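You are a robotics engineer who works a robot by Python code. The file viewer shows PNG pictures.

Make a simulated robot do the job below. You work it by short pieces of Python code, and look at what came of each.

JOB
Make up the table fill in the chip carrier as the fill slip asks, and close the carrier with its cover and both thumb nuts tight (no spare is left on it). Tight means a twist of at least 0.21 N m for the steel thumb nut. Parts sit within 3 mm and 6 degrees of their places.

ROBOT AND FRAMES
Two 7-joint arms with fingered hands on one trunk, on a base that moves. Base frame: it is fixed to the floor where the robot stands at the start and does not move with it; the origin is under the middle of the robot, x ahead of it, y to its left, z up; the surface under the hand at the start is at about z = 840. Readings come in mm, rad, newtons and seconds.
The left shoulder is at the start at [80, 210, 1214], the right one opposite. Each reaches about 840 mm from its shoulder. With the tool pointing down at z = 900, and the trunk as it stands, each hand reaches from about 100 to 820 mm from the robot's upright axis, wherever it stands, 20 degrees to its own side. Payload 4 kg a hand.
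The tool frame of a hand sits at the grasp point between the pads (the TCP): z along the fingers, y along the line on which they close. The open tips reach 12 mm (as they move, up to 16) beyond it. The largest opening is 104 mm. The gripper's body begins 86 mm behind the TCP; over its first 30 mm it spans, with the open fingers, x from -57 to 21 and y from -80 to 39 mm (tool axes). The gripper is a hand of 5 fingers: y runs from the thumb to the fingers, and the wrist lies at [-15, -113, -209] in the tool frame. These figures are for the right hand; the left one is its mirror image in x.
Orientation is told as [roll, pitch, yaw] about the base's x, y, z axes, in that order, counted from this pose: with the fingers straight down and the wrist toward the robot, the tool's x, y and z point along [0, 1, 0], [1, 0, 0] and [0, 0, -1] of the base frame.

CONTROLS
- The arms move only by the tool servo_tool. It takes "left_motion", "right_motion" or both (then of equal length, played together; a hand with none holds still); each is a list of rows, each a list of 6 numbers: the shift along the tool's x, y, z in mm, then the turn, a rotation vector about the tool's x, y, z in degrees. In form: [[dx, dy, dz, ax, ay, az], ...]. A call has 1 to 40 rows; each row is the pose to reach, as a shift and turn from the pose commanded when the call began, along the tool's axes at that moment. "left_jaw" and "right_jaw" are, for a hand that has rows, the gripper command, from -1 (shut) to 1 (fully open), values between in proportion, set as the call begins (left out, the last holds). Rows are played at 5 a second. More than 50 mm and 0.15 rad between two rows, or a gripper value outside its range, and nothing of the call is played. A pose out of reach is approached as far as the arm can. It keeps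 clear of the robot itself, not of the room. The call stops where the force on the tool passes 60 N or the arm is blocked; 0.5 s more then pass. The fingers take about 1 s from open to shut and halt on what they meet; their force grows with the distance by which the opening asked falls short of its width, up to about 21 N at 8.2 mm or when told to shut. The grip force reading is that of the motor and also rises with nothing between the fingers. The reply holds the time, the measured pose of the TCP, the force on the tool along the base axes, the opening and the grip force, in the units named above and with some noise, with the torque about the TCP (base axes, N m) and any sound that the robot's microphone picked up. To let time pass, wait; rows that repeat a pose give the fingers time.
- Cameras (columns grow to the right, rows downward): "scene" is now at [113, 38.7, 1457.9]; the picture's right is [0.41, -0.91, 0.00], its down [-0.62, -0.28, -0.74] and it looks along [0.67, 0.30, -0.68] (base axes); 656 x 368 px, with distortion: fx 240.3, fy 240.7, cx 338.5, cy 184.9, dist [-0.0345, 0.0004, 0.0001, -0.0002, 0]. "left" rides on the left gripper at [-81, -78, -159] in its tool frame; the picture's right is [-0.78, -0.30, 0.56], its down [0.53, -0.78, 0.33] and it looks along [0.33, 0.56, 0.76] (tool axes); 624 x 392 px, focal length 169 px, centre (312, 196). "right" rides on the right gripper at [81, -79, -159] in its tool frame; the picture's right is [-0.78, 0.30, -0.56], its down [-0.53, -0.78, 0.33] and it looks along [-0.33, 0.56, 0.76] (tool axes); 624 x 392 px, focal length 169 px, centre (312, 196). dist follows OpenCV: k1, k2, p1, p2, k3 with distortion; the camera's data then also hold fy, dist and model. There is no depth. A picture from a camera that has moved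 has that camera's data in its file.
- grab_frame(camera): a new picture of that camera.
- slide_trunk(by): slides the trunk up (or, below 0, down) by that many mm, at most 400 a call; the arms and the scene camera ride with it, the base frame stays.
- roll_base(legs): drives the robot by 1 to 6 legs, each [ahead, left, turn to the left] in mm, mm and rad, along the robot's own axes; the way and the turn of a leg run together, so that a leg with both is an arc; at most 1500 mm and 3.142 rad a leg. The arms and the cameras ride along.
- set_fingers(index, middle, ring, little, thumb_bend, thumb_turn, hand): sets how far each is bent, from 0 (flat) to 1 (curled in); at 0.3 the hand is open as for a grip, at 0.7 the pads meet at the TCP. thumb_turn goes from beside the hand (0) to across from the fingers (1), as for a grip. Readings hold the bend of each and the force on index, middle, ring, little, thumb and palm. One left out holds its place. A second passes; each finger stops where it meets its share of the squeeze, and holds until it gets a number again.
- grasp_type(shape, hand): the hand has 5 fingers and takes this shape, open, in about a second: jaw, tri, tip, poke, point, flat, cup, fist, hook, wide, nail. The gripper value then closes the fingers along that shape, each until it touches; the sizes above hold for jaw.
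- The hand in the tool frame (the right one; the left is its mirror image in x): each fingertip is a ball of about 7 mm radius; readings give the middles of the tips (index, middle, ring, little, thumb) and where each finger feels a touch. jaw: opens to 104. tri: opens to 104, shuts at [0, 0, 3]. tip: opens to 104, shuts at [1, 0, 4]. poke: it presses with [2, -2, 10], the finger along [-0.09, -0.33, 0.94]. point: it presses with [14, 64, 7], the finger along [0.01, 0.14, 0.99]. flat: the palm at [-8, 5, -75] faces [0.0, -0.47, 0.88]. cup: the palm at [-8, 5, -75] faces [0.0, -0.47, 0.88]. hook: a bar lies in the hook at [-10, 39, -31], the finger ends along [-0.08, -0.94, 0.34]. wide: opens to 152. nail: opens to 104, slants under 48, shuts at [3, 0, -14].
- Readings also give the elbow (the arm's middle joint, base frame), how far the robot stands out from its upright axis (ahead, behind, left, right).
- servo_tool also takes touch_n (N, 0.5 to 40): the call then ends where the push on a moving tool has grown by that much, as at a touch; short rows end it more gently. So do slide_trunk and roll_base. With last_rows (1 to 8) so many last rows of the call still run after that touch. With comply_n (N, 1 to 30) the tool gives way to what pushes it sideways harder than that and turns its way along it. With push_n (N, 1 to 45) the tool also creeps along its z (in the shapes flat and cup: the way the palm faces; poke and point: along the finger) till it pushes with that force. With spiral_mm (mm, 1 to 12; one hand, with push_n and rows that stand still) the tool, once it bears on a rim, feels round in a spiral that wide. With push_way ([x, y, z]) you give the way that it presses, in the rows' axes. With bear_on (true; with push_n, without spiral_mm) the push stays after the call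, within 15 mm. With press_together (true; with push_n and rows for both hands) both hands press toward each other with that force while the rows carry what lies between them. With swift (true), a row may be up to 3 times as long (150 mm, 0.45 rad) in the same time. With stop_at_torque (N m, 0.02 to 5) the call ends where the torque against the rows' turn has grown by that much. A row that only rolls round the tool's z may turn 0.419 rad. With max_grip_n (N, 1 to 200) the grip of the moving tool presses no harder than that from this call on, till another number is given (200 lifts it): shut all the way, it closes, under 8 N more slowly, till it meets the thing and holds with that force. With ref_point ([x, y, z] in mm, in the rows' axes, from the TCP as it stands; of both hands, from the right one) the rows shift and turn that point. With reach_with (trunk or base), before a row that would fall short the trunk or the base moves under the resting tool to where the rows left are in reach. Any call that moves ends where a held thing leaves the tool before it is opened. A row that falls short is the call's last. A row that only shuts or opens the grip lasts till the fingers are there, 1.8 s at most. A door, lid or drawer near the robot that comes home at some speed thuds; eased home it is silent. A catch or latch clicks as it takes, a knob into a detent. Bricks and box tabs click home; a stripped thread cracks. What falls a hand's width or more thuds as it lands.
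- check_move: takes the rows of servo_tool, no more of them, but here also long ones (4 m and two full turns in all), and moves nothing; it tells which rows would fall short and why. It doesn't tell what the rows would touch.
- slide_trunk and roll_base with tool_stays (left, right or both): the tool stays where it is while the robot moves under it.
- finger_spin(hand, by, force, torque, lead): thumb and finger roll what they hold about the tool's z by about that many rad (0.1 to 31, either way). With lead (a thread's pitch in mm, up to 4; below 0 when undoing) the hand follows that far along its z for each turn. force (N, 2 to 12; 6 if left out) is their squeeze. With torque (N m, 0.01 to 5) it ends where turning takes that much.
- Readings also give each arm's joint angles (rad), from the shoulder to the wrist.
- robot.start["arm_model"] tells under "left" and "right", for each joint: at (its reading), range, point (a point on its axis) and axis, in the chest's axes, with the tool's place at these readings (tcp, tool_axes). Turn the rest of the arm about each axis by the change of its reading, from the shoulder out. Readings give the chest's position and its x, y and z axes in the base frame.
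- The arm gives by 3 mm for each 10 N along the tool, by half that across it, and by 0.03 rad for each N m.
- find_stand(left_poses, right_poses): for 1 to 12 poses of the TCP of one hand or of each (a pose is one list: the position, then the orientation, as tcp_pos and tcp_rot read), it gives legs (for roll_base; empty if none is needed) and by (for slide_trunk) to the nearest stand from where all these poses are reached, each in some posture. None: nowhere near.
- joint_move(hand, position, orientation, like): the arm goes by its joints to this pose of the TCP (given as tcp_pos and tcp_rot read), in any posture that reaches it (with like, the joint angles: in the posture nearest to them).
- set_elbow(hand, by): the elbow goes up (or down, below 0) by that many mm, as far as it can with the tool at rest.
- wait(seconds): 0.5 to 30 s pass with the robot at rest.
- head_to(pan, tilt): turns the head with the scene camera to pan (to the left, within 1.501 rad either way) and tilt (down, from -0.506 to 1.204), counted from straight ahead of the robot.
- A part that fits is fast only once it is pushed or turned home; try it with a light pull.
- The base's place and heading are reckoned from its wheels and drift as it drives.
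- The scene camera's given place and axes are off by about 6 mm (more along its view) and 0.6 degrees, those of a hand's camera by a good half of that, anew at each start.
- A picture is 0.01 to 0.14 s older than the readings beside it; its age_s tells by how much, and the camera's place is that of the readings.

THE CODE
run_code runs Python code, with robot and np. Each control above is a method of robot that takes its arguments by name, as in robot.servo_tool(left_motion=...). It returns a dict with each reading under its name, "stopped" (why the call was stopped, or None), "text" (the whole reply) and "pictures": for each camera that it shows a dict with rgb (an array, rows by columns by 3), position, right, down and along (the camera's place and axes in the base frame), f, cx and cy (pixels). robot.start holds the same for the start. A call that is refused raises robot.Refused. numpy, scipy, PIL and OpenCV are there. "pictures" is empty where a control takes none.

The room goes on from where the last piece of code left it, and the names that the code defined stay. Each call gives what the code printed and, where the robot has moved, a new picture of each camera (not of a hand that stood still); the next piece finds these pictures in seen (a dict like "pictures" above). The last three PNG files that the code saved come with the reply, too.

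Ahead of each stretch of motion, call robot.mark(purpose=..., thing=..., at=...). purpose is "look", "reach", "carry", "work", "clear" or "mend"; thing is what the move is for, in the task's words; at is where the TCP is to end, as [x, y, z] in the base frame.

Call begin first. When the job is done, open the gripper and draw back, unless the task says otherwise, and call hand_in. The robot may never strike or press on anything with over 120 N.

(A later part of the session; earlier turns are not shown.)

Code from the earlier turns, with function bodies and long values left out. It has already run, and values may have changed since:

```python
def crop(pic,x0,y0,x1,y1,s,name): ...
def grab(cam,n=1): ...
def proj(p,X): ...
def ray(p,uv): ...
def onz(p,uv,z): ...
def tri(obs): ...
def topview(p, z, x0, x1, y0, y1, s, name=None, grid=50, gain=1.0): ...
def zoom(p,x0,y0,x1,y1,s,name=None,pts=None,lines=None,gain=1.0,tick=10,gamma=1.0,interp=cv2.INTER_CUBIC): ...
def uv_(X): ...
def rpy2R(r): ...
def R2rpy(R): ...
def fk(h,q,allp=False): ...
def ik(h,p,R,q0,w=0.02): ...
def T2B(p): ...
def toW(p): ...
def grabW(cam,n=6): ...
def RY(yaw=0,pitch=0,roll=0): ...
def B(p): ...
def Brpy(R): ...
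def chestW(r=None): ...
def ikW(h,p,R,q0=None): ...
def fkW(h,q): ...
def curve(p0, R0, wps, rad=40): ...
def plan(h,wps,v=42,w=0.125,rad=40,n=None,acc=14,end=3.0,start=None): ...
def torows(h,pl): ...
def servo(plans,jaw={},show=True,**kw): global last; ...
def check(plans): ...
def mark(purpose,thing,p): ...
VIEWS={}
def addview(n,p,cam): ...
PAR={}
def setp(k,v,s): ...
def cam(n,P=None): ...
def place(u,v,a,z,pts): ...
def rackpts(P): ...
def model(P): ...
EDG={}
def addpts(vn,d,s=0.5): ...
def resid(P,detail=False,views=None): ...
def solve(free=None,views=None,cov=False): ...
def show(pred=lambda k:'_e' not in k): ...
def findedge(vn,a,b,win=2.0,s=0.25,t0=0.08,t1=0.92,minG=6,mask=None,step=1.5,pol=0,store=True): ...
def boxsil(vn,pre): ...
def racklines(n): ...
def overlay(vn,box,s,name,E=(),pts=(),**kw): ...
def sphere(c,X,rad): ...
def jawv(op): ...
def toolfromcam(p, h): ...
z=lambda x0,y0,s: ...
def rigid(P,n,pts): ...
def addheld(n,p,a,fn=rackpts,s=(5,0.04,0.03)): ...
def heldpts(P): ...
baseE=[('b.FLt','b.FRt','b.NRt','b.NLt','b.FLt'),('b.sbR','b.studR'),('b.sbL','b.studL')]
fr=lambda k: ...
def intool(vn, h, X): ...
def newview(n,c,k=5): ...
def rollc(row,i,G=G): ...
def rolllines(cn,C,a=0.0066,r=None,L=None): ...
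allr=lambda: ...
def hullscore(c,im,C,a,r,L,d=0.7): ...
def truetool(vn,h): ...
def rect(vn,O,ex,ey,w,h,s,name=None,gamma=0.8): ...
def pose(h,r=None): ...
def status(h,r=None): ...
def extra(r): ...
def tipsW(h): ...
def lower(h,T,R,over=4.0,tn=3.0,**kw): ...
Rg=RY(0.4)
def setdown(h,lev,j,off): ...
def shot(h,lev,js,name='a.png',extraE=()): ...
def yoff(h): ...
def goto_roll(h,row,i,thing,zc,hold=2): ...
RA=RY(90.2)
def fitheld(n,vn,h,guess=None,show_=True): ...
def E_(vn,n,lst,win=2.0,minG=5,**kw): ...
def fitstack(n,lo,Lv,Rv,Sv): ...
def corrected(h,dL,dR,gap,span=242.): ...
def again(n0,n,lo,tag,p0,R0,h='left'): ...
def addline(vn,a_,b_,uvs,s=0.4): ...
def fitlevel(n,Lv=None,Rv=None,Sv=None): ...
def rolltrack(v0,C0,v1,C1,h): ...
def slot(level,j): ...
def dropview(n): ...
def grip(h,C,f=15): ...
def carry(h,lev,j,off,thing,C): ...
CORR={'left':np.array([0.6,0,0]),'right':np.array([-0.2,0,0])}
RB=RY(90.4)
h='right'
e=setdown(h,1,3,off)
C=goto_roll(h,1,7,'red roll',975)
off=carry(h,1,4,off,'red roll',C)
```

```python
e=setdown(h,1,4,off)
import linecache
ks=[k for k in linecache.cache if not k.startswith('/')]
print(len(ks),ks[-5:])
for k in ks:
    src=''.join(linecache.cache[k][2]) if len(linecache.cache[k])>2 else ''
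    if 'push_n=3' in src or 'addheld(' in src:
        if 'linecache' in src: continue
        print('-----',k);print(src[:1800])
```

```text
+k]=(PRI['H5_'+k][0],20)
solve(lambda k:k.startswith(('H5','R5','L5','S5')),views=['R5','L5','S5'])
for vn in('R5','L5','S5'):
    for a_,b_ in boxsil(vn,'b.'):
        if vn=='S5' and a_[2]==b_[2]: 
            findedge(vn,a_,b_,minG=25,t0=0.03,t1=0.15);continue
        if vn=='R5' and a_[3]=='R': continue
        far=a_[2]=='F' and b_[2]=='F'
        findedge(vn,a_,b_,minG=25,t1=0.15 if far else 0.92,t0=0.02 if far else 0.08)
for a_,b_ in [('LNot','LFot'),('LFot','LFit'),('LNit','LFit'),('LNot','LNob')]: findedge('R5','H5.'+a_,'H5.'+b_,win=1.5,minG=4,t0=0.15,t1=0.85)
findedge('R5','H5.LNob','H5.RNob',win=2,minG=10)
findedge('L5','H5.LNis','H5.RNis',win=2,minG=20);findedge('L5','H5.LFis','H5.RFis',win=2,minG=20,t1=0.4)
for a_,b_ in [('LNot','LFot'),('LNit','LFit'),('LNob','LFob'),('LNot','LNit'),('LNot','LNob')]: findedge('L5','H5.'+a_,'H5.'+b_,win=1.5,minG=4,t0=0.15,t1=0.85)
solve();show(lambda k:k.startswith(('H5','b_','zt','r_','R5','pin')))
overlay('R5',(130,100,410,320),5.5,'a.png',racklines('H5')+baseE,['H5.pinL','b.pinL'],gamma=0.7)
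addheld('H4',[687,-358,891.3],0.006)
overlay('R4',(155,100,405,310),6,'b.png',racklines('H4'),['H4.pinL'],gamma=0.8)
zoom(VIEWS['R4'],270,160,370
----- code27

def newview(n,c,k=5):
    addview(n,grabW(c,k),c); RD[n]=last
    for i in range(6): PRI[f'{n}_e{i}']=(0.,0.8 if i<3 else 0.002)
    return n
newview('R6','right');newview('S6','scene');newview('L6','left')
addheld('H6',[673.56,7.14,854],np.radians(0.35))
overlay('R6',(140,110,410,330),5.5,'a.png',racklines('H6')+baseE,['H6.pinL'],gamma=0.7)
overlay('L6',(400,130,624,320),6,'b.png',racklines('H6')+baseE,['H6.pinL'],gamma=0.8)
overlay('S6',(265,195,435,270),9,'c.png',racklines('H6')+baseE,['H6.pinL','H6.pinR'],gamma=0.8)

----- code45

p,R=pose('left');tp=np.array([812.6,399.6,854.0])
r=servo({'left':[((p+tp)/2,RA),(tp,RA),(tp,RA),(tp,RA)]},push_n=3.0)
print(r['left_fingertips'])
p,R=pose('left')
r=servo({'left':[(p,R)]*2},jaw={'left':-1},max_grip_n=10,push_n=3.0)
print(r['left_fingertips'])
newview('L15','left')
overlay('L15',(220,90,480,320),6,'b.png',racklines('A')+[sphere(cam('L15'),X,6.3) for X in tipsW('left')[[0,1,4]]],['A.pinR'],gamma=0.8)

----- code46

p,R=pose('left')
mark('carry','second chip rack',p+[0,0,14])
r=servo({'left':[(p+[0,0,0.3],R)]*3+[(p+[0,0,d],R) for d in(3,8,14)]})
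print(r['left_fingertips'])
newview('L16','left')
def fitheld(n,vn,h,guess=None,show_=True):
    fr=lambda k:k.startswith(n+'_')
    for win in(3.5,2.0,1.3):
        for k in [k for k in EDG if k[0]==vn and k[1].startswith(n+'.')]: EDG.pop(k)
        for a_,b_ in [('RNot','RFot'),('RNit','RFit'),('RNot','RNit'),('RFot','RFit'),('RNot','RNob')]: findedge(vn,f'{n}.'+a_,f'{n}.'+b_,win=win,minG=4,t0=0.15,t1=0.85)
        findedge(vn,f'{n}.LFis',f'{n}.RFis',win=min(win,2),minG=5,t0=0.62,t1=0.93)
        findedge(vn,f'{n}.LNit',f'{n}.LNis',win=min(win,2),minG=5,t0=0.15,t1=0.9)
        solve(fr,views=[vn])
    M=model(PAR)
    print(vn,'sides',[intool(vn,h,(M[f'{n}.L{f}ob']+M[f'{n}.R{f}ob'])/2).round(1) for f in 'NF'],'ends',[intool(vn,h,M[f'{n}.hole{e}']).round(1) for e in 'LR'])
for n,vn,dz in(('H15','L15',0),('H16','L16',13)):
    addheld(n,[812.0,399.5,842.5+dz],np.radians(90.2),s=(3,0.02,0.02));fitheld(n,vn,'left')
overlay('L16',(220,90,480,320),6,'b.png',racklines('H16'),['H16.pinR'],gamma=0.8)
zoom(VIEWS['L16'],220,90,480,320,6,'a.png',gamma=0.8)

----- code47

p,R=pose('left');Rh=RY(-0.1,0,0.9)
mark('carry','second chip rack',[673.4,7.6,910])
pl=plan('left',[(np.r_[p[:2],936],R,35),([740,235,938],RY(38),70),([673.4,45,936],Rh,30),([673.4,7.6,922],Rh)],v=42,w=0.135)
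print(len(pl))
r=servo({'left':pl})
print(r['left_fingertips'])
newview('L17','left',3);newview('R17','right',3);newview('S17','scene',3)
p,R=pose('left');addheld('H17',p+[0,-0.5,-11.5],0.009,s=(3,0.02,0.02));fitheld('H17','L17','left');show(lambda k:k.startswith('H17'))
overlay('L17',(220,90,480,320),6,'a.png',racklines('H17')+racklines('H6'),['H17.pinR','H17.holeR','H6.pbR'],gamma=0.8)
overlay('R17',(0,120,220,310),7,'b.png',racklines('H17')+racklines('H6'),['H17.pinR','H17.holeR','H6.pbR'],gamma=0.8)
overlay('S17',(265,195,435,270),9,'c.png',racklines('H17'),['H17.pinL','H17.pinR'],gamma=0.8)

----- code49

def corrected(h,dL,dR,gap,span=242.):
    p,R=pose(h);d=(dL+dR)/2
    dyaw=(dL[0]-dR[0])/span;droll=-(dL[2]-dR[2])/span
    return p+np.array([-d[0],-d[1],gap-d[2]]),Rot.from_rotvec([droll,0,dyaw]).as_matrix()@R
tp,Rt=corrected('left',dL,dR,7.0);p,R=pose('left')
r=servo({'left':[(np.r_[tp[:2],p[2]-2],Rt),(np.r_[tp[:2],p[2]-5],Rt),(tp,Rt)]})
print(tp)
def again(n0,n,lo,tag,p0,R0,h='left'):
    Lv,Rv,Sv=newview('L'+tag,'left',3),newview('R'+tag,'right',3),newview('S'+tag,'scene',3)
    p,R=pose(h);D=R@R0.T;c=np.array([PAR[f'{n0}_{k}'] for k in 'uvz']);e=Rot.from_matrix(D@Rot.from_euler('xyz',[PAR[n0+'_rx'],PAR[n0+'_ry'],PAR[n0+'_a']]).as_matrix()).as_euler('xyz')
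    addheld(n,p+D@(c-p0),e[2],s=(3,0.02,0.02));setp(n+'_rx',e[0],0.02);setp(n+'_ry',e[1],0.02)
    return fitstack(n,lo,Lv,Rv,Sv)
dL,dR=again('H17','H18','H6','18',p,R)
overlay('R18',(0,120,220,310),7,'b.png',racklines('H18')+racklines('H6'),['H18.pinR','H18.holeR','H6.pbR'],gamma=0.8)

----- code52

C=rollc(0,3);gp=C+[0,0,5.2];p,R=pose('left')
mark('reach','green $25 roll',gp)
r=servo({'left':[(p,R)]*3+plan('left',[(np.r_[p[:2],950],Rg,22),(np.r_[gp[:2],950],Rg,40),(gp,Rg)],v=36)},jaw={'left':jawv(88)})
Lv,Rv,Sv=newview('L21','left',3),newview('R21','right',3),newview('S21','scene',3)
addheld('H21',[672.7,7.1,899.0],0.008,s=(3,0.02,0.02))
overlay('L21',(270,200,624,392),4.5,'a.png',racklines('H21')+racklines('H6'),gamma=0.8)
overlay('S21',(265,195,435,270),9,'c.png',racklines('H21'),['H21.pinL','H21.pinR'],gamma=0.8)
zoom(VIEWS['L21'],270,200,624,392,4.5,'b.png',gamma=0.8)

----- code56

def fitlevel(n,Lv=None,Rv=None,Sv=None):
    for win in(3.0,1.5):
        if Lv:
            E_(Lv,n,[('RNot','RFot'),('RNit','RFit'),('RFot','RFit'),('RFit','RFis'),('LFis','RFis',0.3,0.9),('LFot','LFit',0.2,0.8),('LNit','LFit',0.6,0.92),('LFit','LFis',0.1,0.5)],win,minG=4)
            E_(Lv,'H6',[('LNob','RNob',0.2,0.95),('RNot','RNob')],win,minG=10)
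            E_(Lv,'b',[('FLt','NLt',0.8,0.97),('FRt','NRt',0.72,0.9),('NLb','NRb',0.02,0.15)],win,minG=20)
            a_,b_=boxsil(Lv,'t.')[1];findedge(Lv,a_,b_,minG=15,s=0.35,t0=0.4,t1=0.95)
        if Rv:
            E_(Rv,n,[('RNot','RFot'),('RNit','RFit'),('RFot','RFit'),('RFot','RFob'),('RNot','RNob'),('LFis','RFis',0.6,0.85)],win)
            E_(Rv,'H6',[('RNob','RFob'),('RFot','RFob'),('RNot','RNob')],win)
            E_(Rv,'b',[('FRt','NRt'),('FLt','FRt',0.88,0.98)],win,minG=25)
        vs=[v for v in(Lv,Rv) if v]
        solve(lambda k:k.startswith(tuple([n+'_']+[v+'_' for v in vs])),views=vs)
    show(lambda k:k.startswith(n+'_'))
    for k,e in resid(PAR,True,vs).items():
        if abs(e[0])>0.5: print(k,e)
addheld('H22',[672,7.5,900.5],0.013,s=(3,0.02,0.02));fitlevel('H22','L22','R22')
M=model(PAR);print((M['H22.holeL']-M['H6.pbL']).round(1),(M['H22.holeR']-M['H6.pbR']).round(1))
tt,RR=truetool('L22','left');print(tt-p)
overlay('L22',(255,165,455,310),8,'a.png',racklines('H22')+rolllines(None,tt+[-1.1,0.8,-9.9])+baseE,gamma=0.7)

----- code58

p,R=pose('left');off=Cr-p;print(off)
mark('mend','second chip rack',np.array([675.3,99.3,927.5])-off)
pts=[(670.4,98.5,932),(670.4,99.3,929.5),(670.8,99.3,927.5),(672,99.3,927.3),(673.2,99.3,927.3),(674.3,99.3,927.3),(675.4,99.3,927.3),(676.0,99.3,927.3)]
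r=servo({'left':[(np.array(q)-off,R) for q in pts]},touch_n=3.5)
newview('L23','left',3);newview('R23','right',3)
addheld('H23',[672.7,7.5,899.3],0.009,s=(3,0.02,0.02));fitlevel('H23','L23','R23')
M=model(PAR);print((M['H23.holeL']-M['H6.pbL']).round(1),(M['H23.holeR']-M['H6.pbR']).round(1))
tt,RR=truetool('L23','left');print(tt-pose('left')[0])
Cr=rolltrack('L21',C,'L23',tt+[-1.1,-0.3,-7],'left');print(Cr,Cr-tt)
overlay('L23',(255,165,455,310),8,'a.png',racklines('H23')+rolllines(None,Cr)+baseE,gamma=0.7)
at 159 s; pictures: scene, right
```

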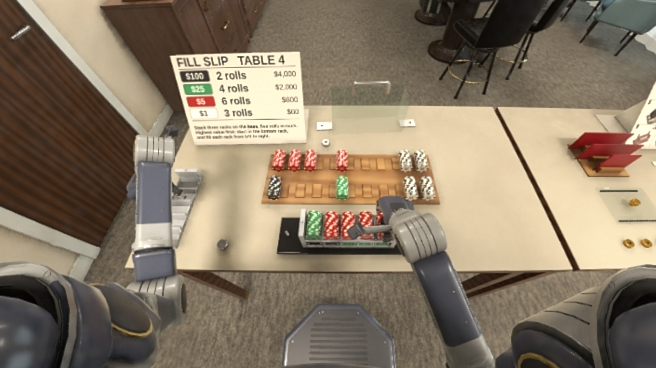

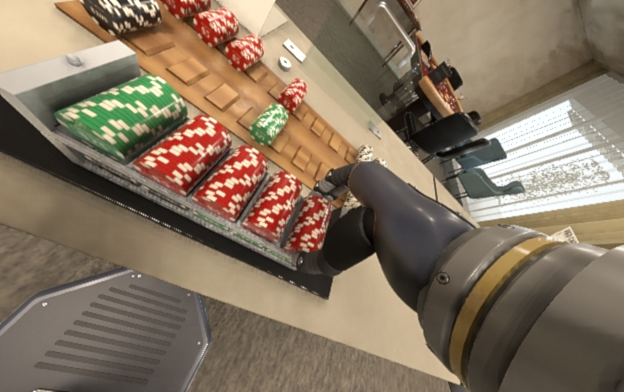

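```python
print(e,status('right'));print(status('left'))
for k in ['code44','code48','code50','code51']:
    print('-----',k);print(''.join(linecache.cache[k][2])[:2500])
show(lambda k:k.startswith(('A_','B_')))
print(np.degrees(R2rpy(RB)),np.degrees(R2rpy(RA)))
```

```text
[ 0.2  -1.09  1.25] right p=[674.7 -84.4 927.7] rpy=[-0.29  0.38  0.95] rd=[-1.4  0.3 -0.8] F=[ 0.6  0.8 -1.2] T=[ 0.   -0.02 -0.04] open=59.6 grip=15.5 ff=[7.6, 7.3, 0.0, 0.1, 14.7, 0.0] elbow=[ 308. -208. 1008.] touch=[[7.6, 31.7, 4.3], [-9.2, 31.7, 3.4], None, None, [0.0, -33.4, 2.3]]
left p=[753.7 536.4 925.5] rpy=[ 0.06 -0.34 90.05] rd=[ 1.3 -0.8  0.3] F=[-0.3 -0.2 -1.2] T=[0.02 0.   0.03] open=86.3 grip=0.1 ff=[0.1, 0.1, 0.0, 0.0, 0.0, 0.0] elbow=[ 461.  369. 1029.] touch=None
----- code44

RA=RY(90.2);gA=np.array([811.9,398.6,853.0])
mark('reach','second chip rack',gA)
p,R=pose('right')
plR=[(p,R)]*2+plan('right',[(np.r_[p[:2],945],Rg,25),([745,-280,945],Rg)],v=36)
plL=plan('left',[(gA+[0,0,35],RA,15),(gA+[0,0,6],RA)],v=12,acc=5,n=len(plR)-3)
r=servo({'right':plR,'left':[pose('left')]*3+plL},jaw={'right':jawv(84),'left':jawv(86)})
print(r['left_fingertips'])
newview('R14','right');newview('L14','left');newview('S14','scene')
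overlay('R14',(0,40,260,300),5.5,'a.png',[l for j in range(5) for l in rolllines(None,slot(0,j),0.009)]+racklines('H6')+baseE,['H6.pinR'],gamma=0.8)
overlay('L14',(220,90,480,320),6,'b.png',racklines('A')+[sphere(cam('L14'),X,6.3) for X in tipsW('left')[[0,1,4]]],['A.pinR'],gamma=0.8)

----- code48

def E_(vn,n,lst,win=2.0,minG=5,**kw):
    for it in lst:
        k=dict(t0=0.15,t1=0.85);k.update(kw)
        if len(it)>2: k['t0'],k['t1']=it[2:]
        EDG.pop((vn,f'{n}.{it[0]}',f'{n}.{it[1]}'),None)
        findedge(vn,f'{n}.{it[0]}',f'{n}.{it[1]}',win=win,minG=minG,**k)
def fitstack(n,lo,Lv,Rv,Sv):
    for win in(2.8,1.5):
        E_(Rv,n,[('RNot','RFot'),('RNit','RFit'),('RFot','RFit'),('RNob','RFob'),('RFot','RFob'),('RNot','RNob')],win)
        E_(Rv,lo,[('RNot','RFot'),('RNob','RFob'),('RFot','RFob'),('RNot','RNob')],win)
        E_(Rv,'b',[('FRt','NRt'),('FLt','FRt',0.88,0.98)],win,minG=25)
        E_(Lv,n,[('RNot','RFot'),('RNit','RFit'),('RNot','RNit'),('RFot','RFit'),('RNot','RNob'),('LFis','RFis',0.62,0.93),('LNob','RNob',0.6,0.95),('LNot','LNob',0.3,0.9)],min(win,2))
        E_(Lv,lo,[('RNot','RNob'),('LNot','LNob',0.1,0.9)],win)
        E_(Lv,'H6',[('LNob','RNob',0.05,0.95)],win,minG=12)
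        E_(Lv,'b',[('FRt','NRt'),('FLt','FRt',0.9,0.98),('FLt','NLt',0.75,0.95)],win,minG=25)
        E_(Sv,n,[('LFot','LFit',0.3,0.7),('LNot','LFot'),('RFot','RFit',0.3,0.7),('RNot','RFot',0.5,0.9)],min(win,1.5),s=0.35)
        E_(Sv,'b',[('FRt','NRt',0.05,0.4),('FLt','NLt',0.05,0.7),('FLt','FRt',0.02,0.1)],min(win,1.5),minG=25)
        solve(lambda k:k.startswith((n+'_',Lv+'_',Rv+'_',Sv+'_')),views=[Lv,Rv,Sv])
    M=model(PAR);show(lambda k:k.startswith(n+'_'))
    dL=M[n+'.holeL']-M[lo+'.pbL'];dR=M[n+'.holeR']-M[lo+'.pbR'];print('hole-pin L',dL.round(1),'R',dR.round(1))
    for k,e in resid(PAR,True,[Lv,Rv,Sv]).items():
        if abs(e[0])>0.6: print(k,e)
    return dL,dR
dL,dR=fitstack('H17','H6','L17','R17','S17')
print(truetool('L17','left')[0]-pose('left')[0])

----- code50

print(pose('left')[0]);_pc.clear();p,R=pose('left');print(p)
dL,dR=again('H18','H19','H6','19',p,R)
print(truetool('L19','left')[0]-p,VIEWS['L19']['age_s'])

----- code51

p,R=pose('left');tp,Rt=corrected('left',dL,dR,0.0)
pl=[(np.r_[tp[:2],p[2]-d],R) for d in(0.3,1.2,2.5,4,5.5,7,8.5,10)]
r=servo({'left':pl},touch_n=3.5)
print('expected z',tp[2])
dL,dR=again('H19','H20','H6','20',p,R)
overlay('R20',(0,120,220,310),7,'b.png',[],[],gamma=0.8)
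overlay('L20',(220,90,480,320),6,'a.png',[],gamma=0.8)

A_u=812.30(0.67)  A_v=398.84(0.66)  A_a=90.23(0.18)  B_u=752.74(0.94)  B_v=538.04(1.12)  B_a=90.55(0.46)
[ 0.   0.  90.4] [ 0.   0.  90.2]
at 159 s; pictures: none, as the robot has not moved
```

```python
gB=np.array([752.8,538.0,853.0])
mark('reach','third chip rack',gB)
p,R=pose('right')
plR=[(p,R)]*2+plan('right',[(np.r_[p[:2],990],Rg,25),([745,-280,990],Rg)],v=36)
plL=plan('left',[(gB+[0,0,35],RB,15),(gB+[0,0,6],RB)],v=12,acc=5,n=len(plR)-3)
r=servo({'right':plR,'left':[pose('left')]*3+plL},jaw={'right':jawv(84),'left':jawv(86)})
print(r['left_fingertips'])
newview('R30','right');newview('L30','left');newview('S30','scene')
overlay('R30',(0,40,260,300),5.5,'a.png',[l for j in range(5) for l in rolllines(None,slot(1,j),0.009)]+racklines('H23')+baseE,['H23.pinR'],gamma=0.8)
overlay('L30',(220,90,480,320),6,'b.png',racklines('B')+[sphere(cam('L30'),X,6.3) for X in tipsW('left')[[0,1,4]]],['B.pinR'],gamma=0.8)
```

```text
t 162.7 rows 12 stopped None 
  right p=[ 744.7 -281.6  988.3] rpy=[ 0.36 -0.16  0.35] rd=[-1.2  2.5  0.2] F=[ 0.6 -0.1  0.5] T=[-0.02  0.   -0.01] open=84.2 grip=0.0 ff=[0.0, 0.0, 0.1, 0.0, 0.1, 0.0] elbow=[ 437. -178. 1002.] touch=None
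  left p=[752.3 537.7 861.1] rpy=[ 0.2  -0.25 90.55] rd=[ 1.   0.2 -1.9] F=[ 0.1  0.4 -0.1] T=[ 0.01  0.02 -0.01] open=86.3 grip=0.1 ff=[0.1, 0.0, 0.0, 0.0, 0.0, 0.1] elbow=[ 449.  351. 1019.] touch=None
[[-8.9, 49.6, 3.4], [8.4, 50.0, 4.3], [25.5, -6.9, -54.9], [35.4, -7.8, -61.6], [-0.4, -51.2, 3.2]]
at 163 s; pictures: scene, right, left, a.png, b.png
```

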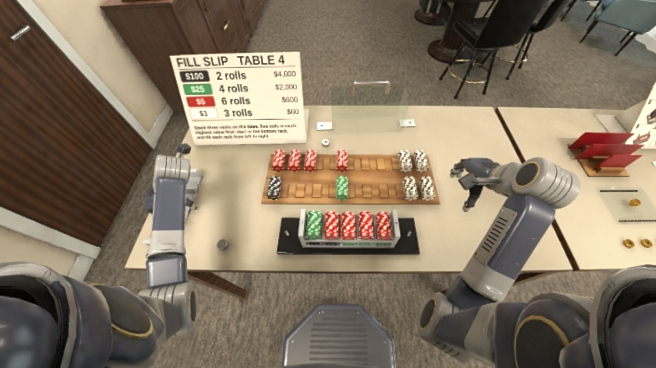

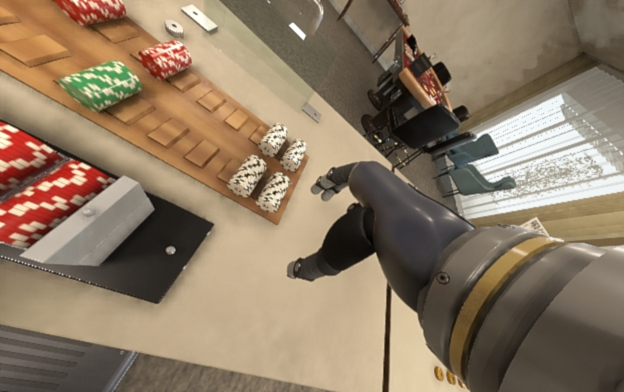

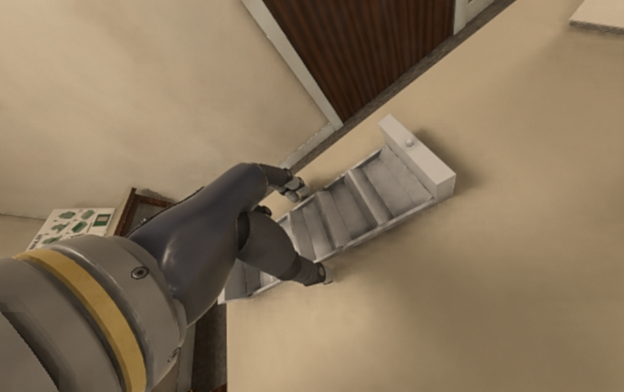

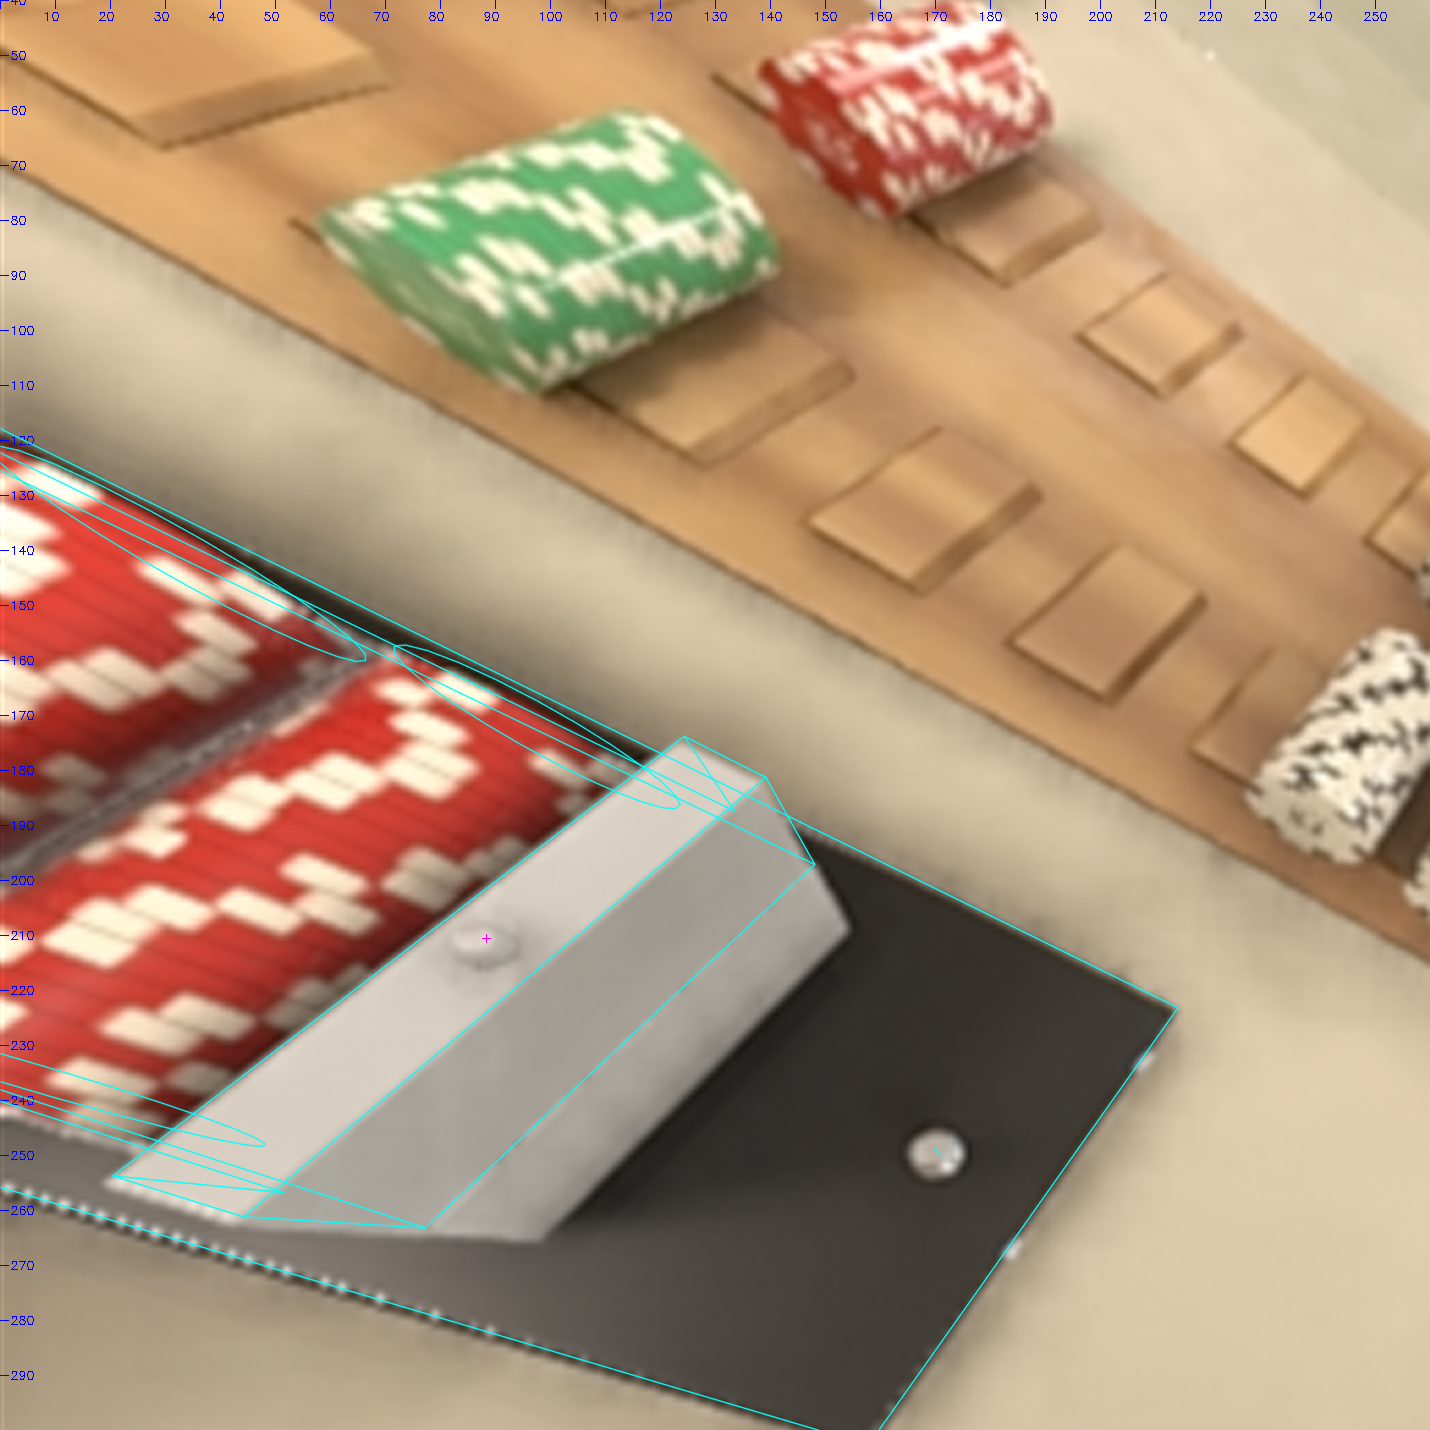

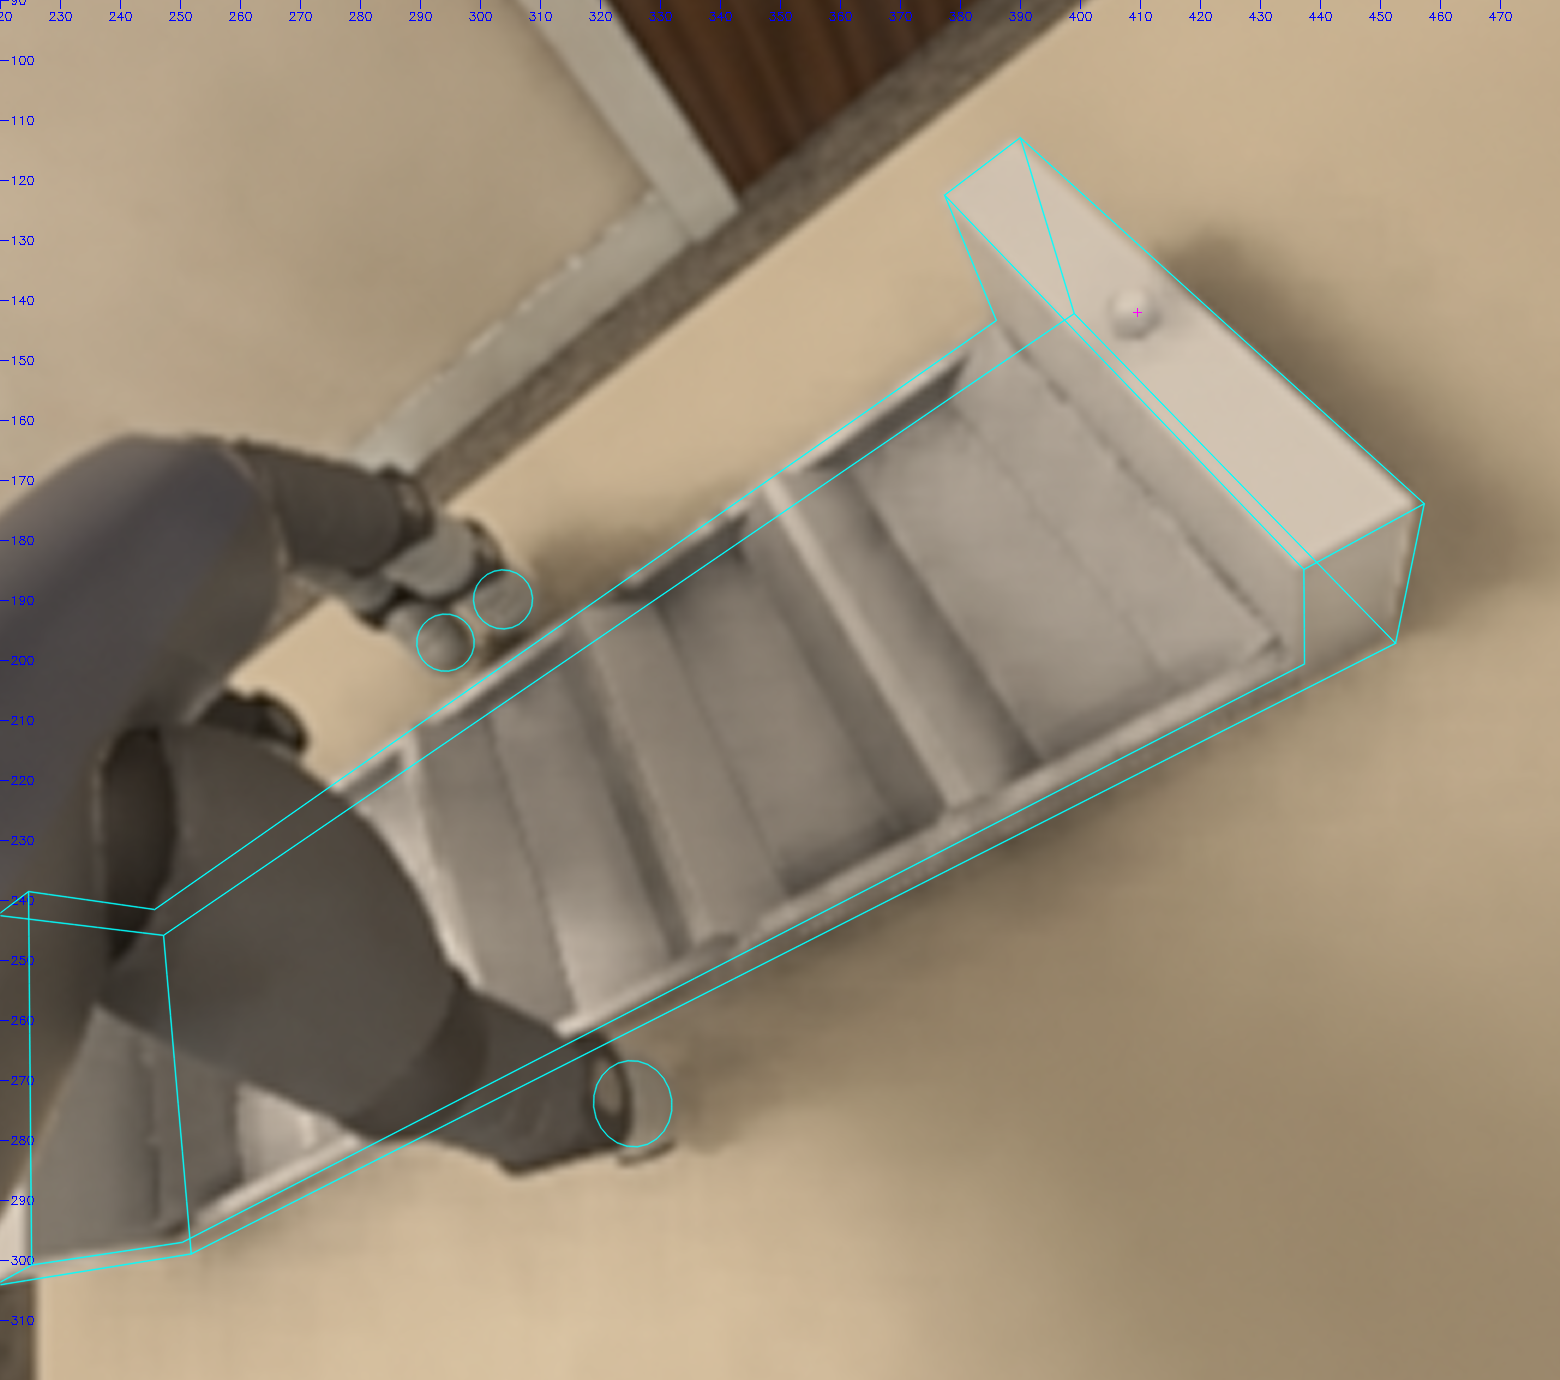

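```python
addheld('H30',[752.7,538.0,842.5],np.radians(90.5),s=(3,0.02,0.005));setp('H30_z',842.4,0.7);fitheld('H30','L30','left');show(lambda k:k.startswith('H30'))
c=np.array([PAR['H30_u'],PAR['H30_v']]);assert np.abs(c-[752.7,538]).max()<2.5
RB=RY(np.degrees(PAR['H30_a']))
p,R=pose('left');tp=np.r_[c+[0.2,0.7],854.0]
r=servo({'left':[((p+tp)/2,RB),(tp,RB),(tp,RB),(tp,RB)]},push_n=3.0)
print(r['left_fingertips'])
p,R=pose('left')
r=servo({'left':[(p,R)]*2},jaw={'left':-1},max_grip_n=10,push_n=3.0)
print(r['left_fingertips'])
newview('L31','left')
overlay('L31',(220,90,480,320),6,'b.png',racklines('H30')+[sphere(cam('L31'),X,6.3) for X in tipsW('left')[[0,1,4]]],['H30.pinR'],gamma=0.8)
```

```text
L30 sides [array([ -0.6, -37. ,  19.8]), array([-0.6, 38.4, 20.7])] ends [array([120.3,   0.6,  21.5]), array([-121.5,    0.7,   19. ])]
H30_u=752.79(0.18)  H30_v=538.46(0.18)  H30_z=840.78(0.49)  H30_a=90.57(0.08)  H30_rx=-0.38(0.18)  H30_ry=0.43(0.20)
t 163.7 rows 4 stopped None 
  left p=[752.8 541.2 853.5] rpy=[-0.25 -0.23 90.49] rd=[ 1.5 -1.6 -1.3] F=[-1.9 -0.6  4.3] T=[0.21 0.03 0.03] open=85.6 grip=0.1 ff=[0.0, 4.2, 0.1, 0.0, 0.1, 0.0] elbow=[ 451.  347. 1017.] touch=[None, [10.5, 49.4, 12.6], None, None, None]
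[[-8.9, 49.6, 3.4], [9.3, 48.9, 4.3], [25.5, -6.9, -54.9], [35.4, -7.8, -61.6], [-0.4, -51.2, 3.2]]
t 165.0 rows 2 stopped None 
  left p=[752.7 541.  854.2] rpy=[-0.3  -0.21 90.38] rd=[ 1.7 -0.8 -2. ] F=[0.2 1.8 3.2] T=[0.14 0.03 0.03] open=76.0 grip=10.1 ff=[1.3, 2.8, 0.0, 0.0, 1.1, 0.1] elbow=[ 451.  347. 1017.] touch=[[-9.0, 35.5, 3.4], [11.6, 42.6, 11.8], None, None, [0.0, -39.7, 2.5]]
[[-9.3, 41.1, 4.3], [7.9, 43.3, 4.4], [25.0, -6.2, -56.2], [35.4, -7.8, -61.6], [-0.6, -46.2, 3.0]]
at 165 s; pictures: scene, left, b.png
```

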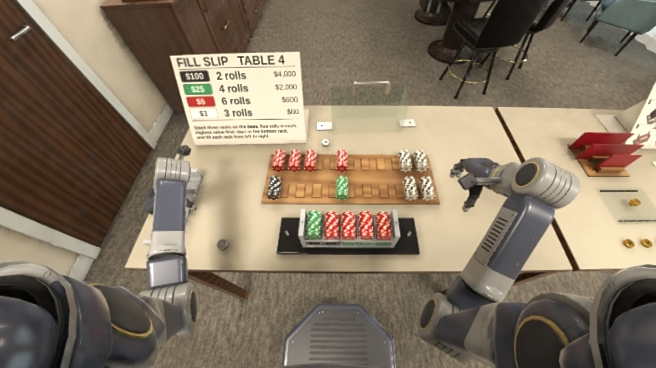

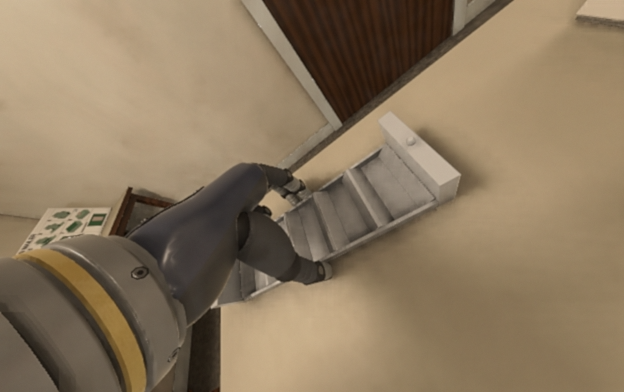

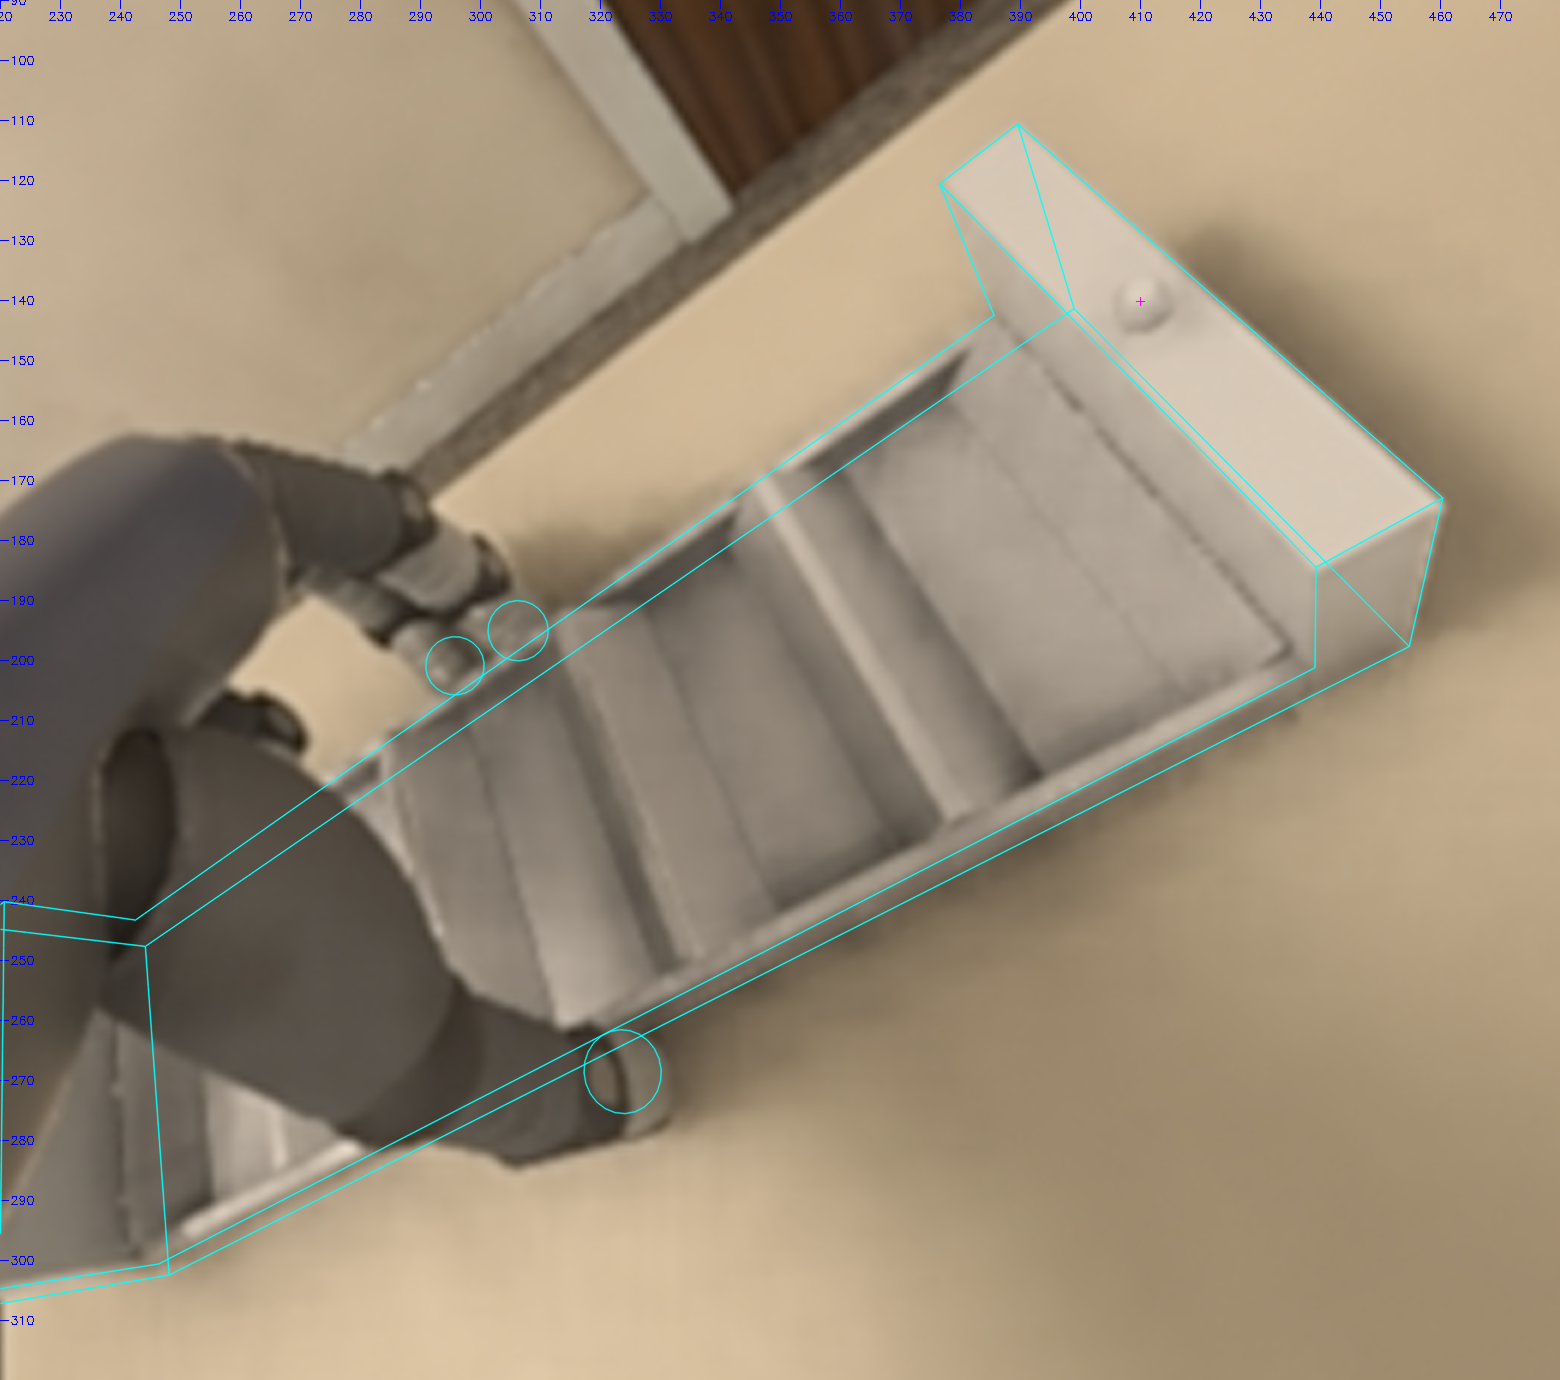

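```python
p,R=pose('left')
mark('carry','third chip rack',p+[0,0,14])
r=servo({'left':[(p+[0,0,0.3],R)]*3+[(p+[0,0,d],R) for d in(3,8,14)]})
print(r['left_fingertips'])
newview('L32','left')
for n,vn,dz in(('H31','L31',0),('H32','L32',13)):
    addheld(n,[752.8,539.5,842.5+dz],np.radians(90.5),s=(3,0.02,0.02));fitheld(n,vn,'left')
overlay('L32',(220,90,480,320),6,'b.png',racklines('H32'),['H32.pinR'],gamma=0.8)
fitheld('H16','L16','left')
```

```text
t 167.5 rows 6 stopped None 
  left p=[752.9 540.1 866.6] rpy=[-0.27  0.23 90.56] rd=[ 0.9 -0.2 -2.2] F=[-0.6  0.4 -1.9] T=[-0.01 -0.04 -0.02] open=72.8 grip=9.6 ff=[5.2, 3.3, 0.0, 0.0, 8.3, 0.0] elbow=[ 453.  350. 1020.] touch=[[-8.4, 36.0, 3.9], [8.1, 35.8, 2.3], None, None, [0.2, -39.0, 3.1]]
[[-7.4, 41.1, 4.1], [8.1, 41.7, 2.6], [25.0, -4.7, -64.7], [36.5, -6.6, -70.6], [-0.2, -44.7, 3.1]]
L31 sides [array([ -1. , -39.2,  16.5]), array([-0.9, 36.2, 15.9])] ends [array([120. ,  -1.7,  18.5]), array([-121.9,   -1.4,   13.9])]
L32 sides [array([ -1.5, -38. ,  18.4]), array([-1.9, 37.2, 14.5])] ends [array([119. ,   0.8,  24.5]), array([-122.4,   -1.6,    8.4])]
L16 sides [array([ -0.9, -38. ,  10.3]), array([-0.1, 37.4, 11.2])] ends [array([120.4,  -1.6,  12.8]), array([-121.4,    1. ,    8.7])]
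at 167 s; pictures: scene, left, b.png
```

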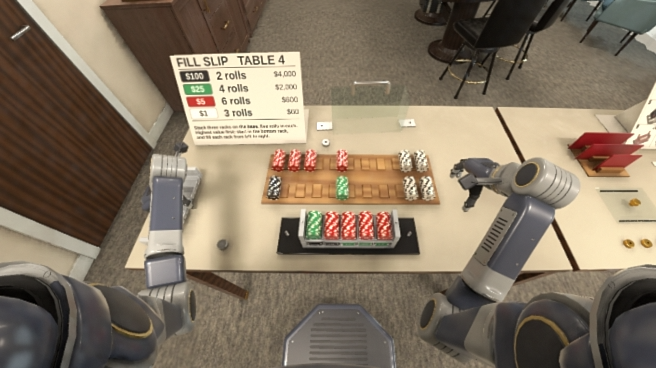

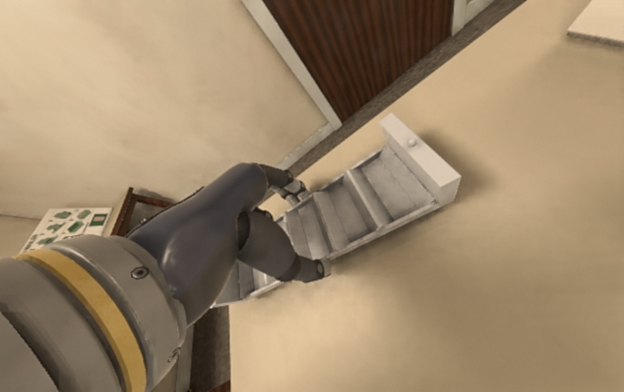

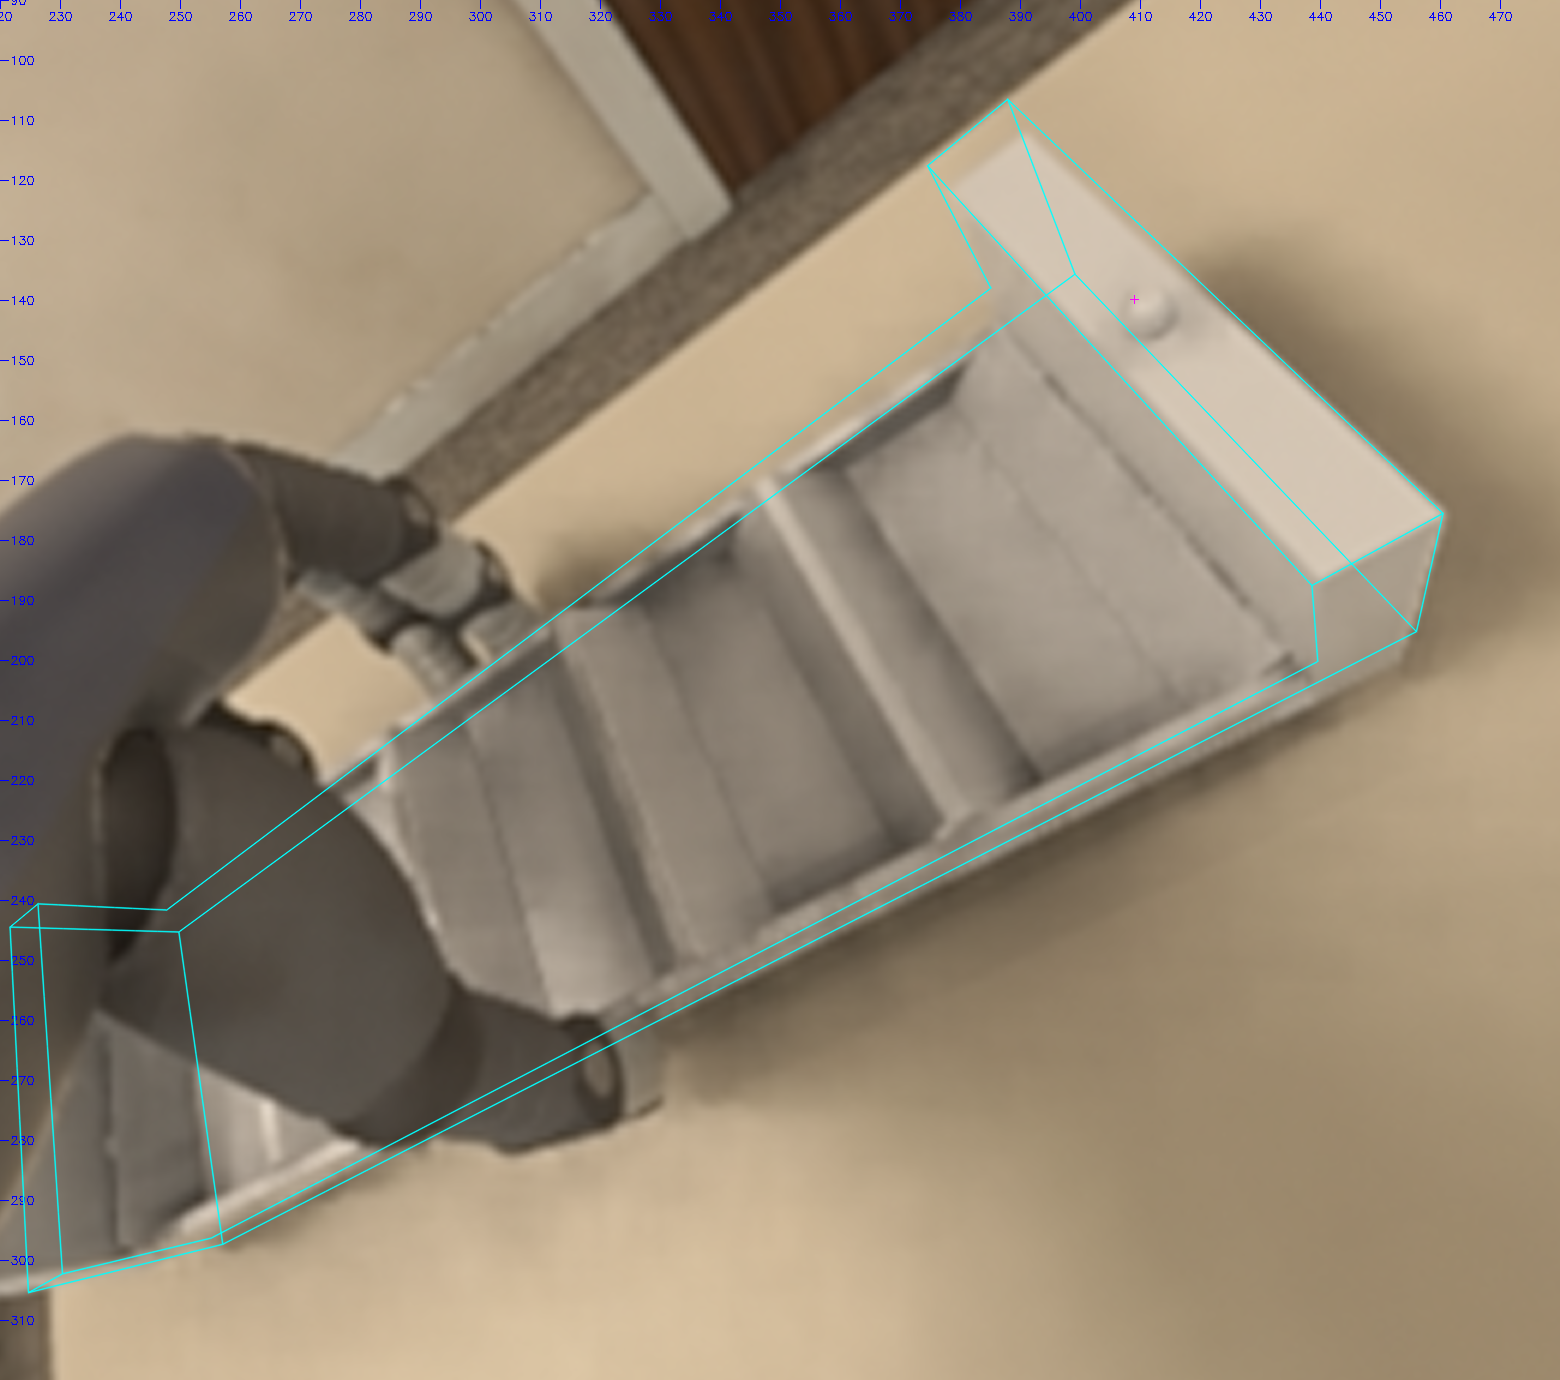

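```python
def fitheld2(n,vn,h,wins=(1.8,1.2)):
    fr=lambda k:k.startswith(n+'_')
    for win in wins:
        for k in [k for k in EDG if k[0]==vn and k[1].startswith(n+'.')]: EDG.pop(k)
        for a_,b_ in [('RNot','RFot'),('RNit','RFit'),('RNot','RNit'),('RFot','RFit'),('RNot','RNob')]: findedge(vn,f'{n}.'+a_,f'{n}.'+b_,win=win,minG=4,t0=0.15,t1=0.85)
        findedge(vn,f'{n}.LFis',f'{n}.RFis',win=min(win,2),minG=5,t0=0.62,t1=0.93)
        findedge(vn,f'{n}.LNob',f'{n}.RNob',win=min(win,2),minG=5,t0=0.62,t1=0.97)
        findedge(vn,f'{n}.LNit',f'{n}.LNis',win=min(win,2),minG=5,t0=0.15,t1=0.9)
        solve(fr,views=[vn])
    M=model(PAR)
    print(vn,'sides',[intool(vn,h,(M[f'{n}.L{f}ob']+M[f'{n}.R{f}ob'])/2).round(1) for f in 'NF'],'ends',[intool(vn,h,M[f'{n}.hole{e}']).round(1) for e in 'LR'])
addheld('H32',[753.5,538.6,854.5],np.radians(90.3),s=(3,0.02,0.02));fitheld2('H32','L32','left');show(lambda k:k.startswith('H32'))
overlay('L32',(220,90,480,320),6,'b.png',racklines('H32'),['H32.pinR'],gamma=0.8)
zoom(VIEWS['L32'],220,90,480,320,6,'a.png',gamma=0.8)
zoom(VIEWS['L16'],220,90,480,320,6,'c.png',gamma=0.8)
```

```text
L32 sides [array([  1.1, -39.6,  12. ]), array([ 0.5, 35.8, 12.3])] ends [array([121.7,  -1.1,   9.5]), array([-120.1,   -2.8,   14.8])]
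H32_u=752.14(0.29)  H32_v=538.16(0.17)  H32_z=854.45(0.87)  H32_a=90.16(0.07)  H32_rx=0.99(0.34)  H32_ry=0.45(0.22)
at 167 s; pictures: b.png, a.png, c.png
```

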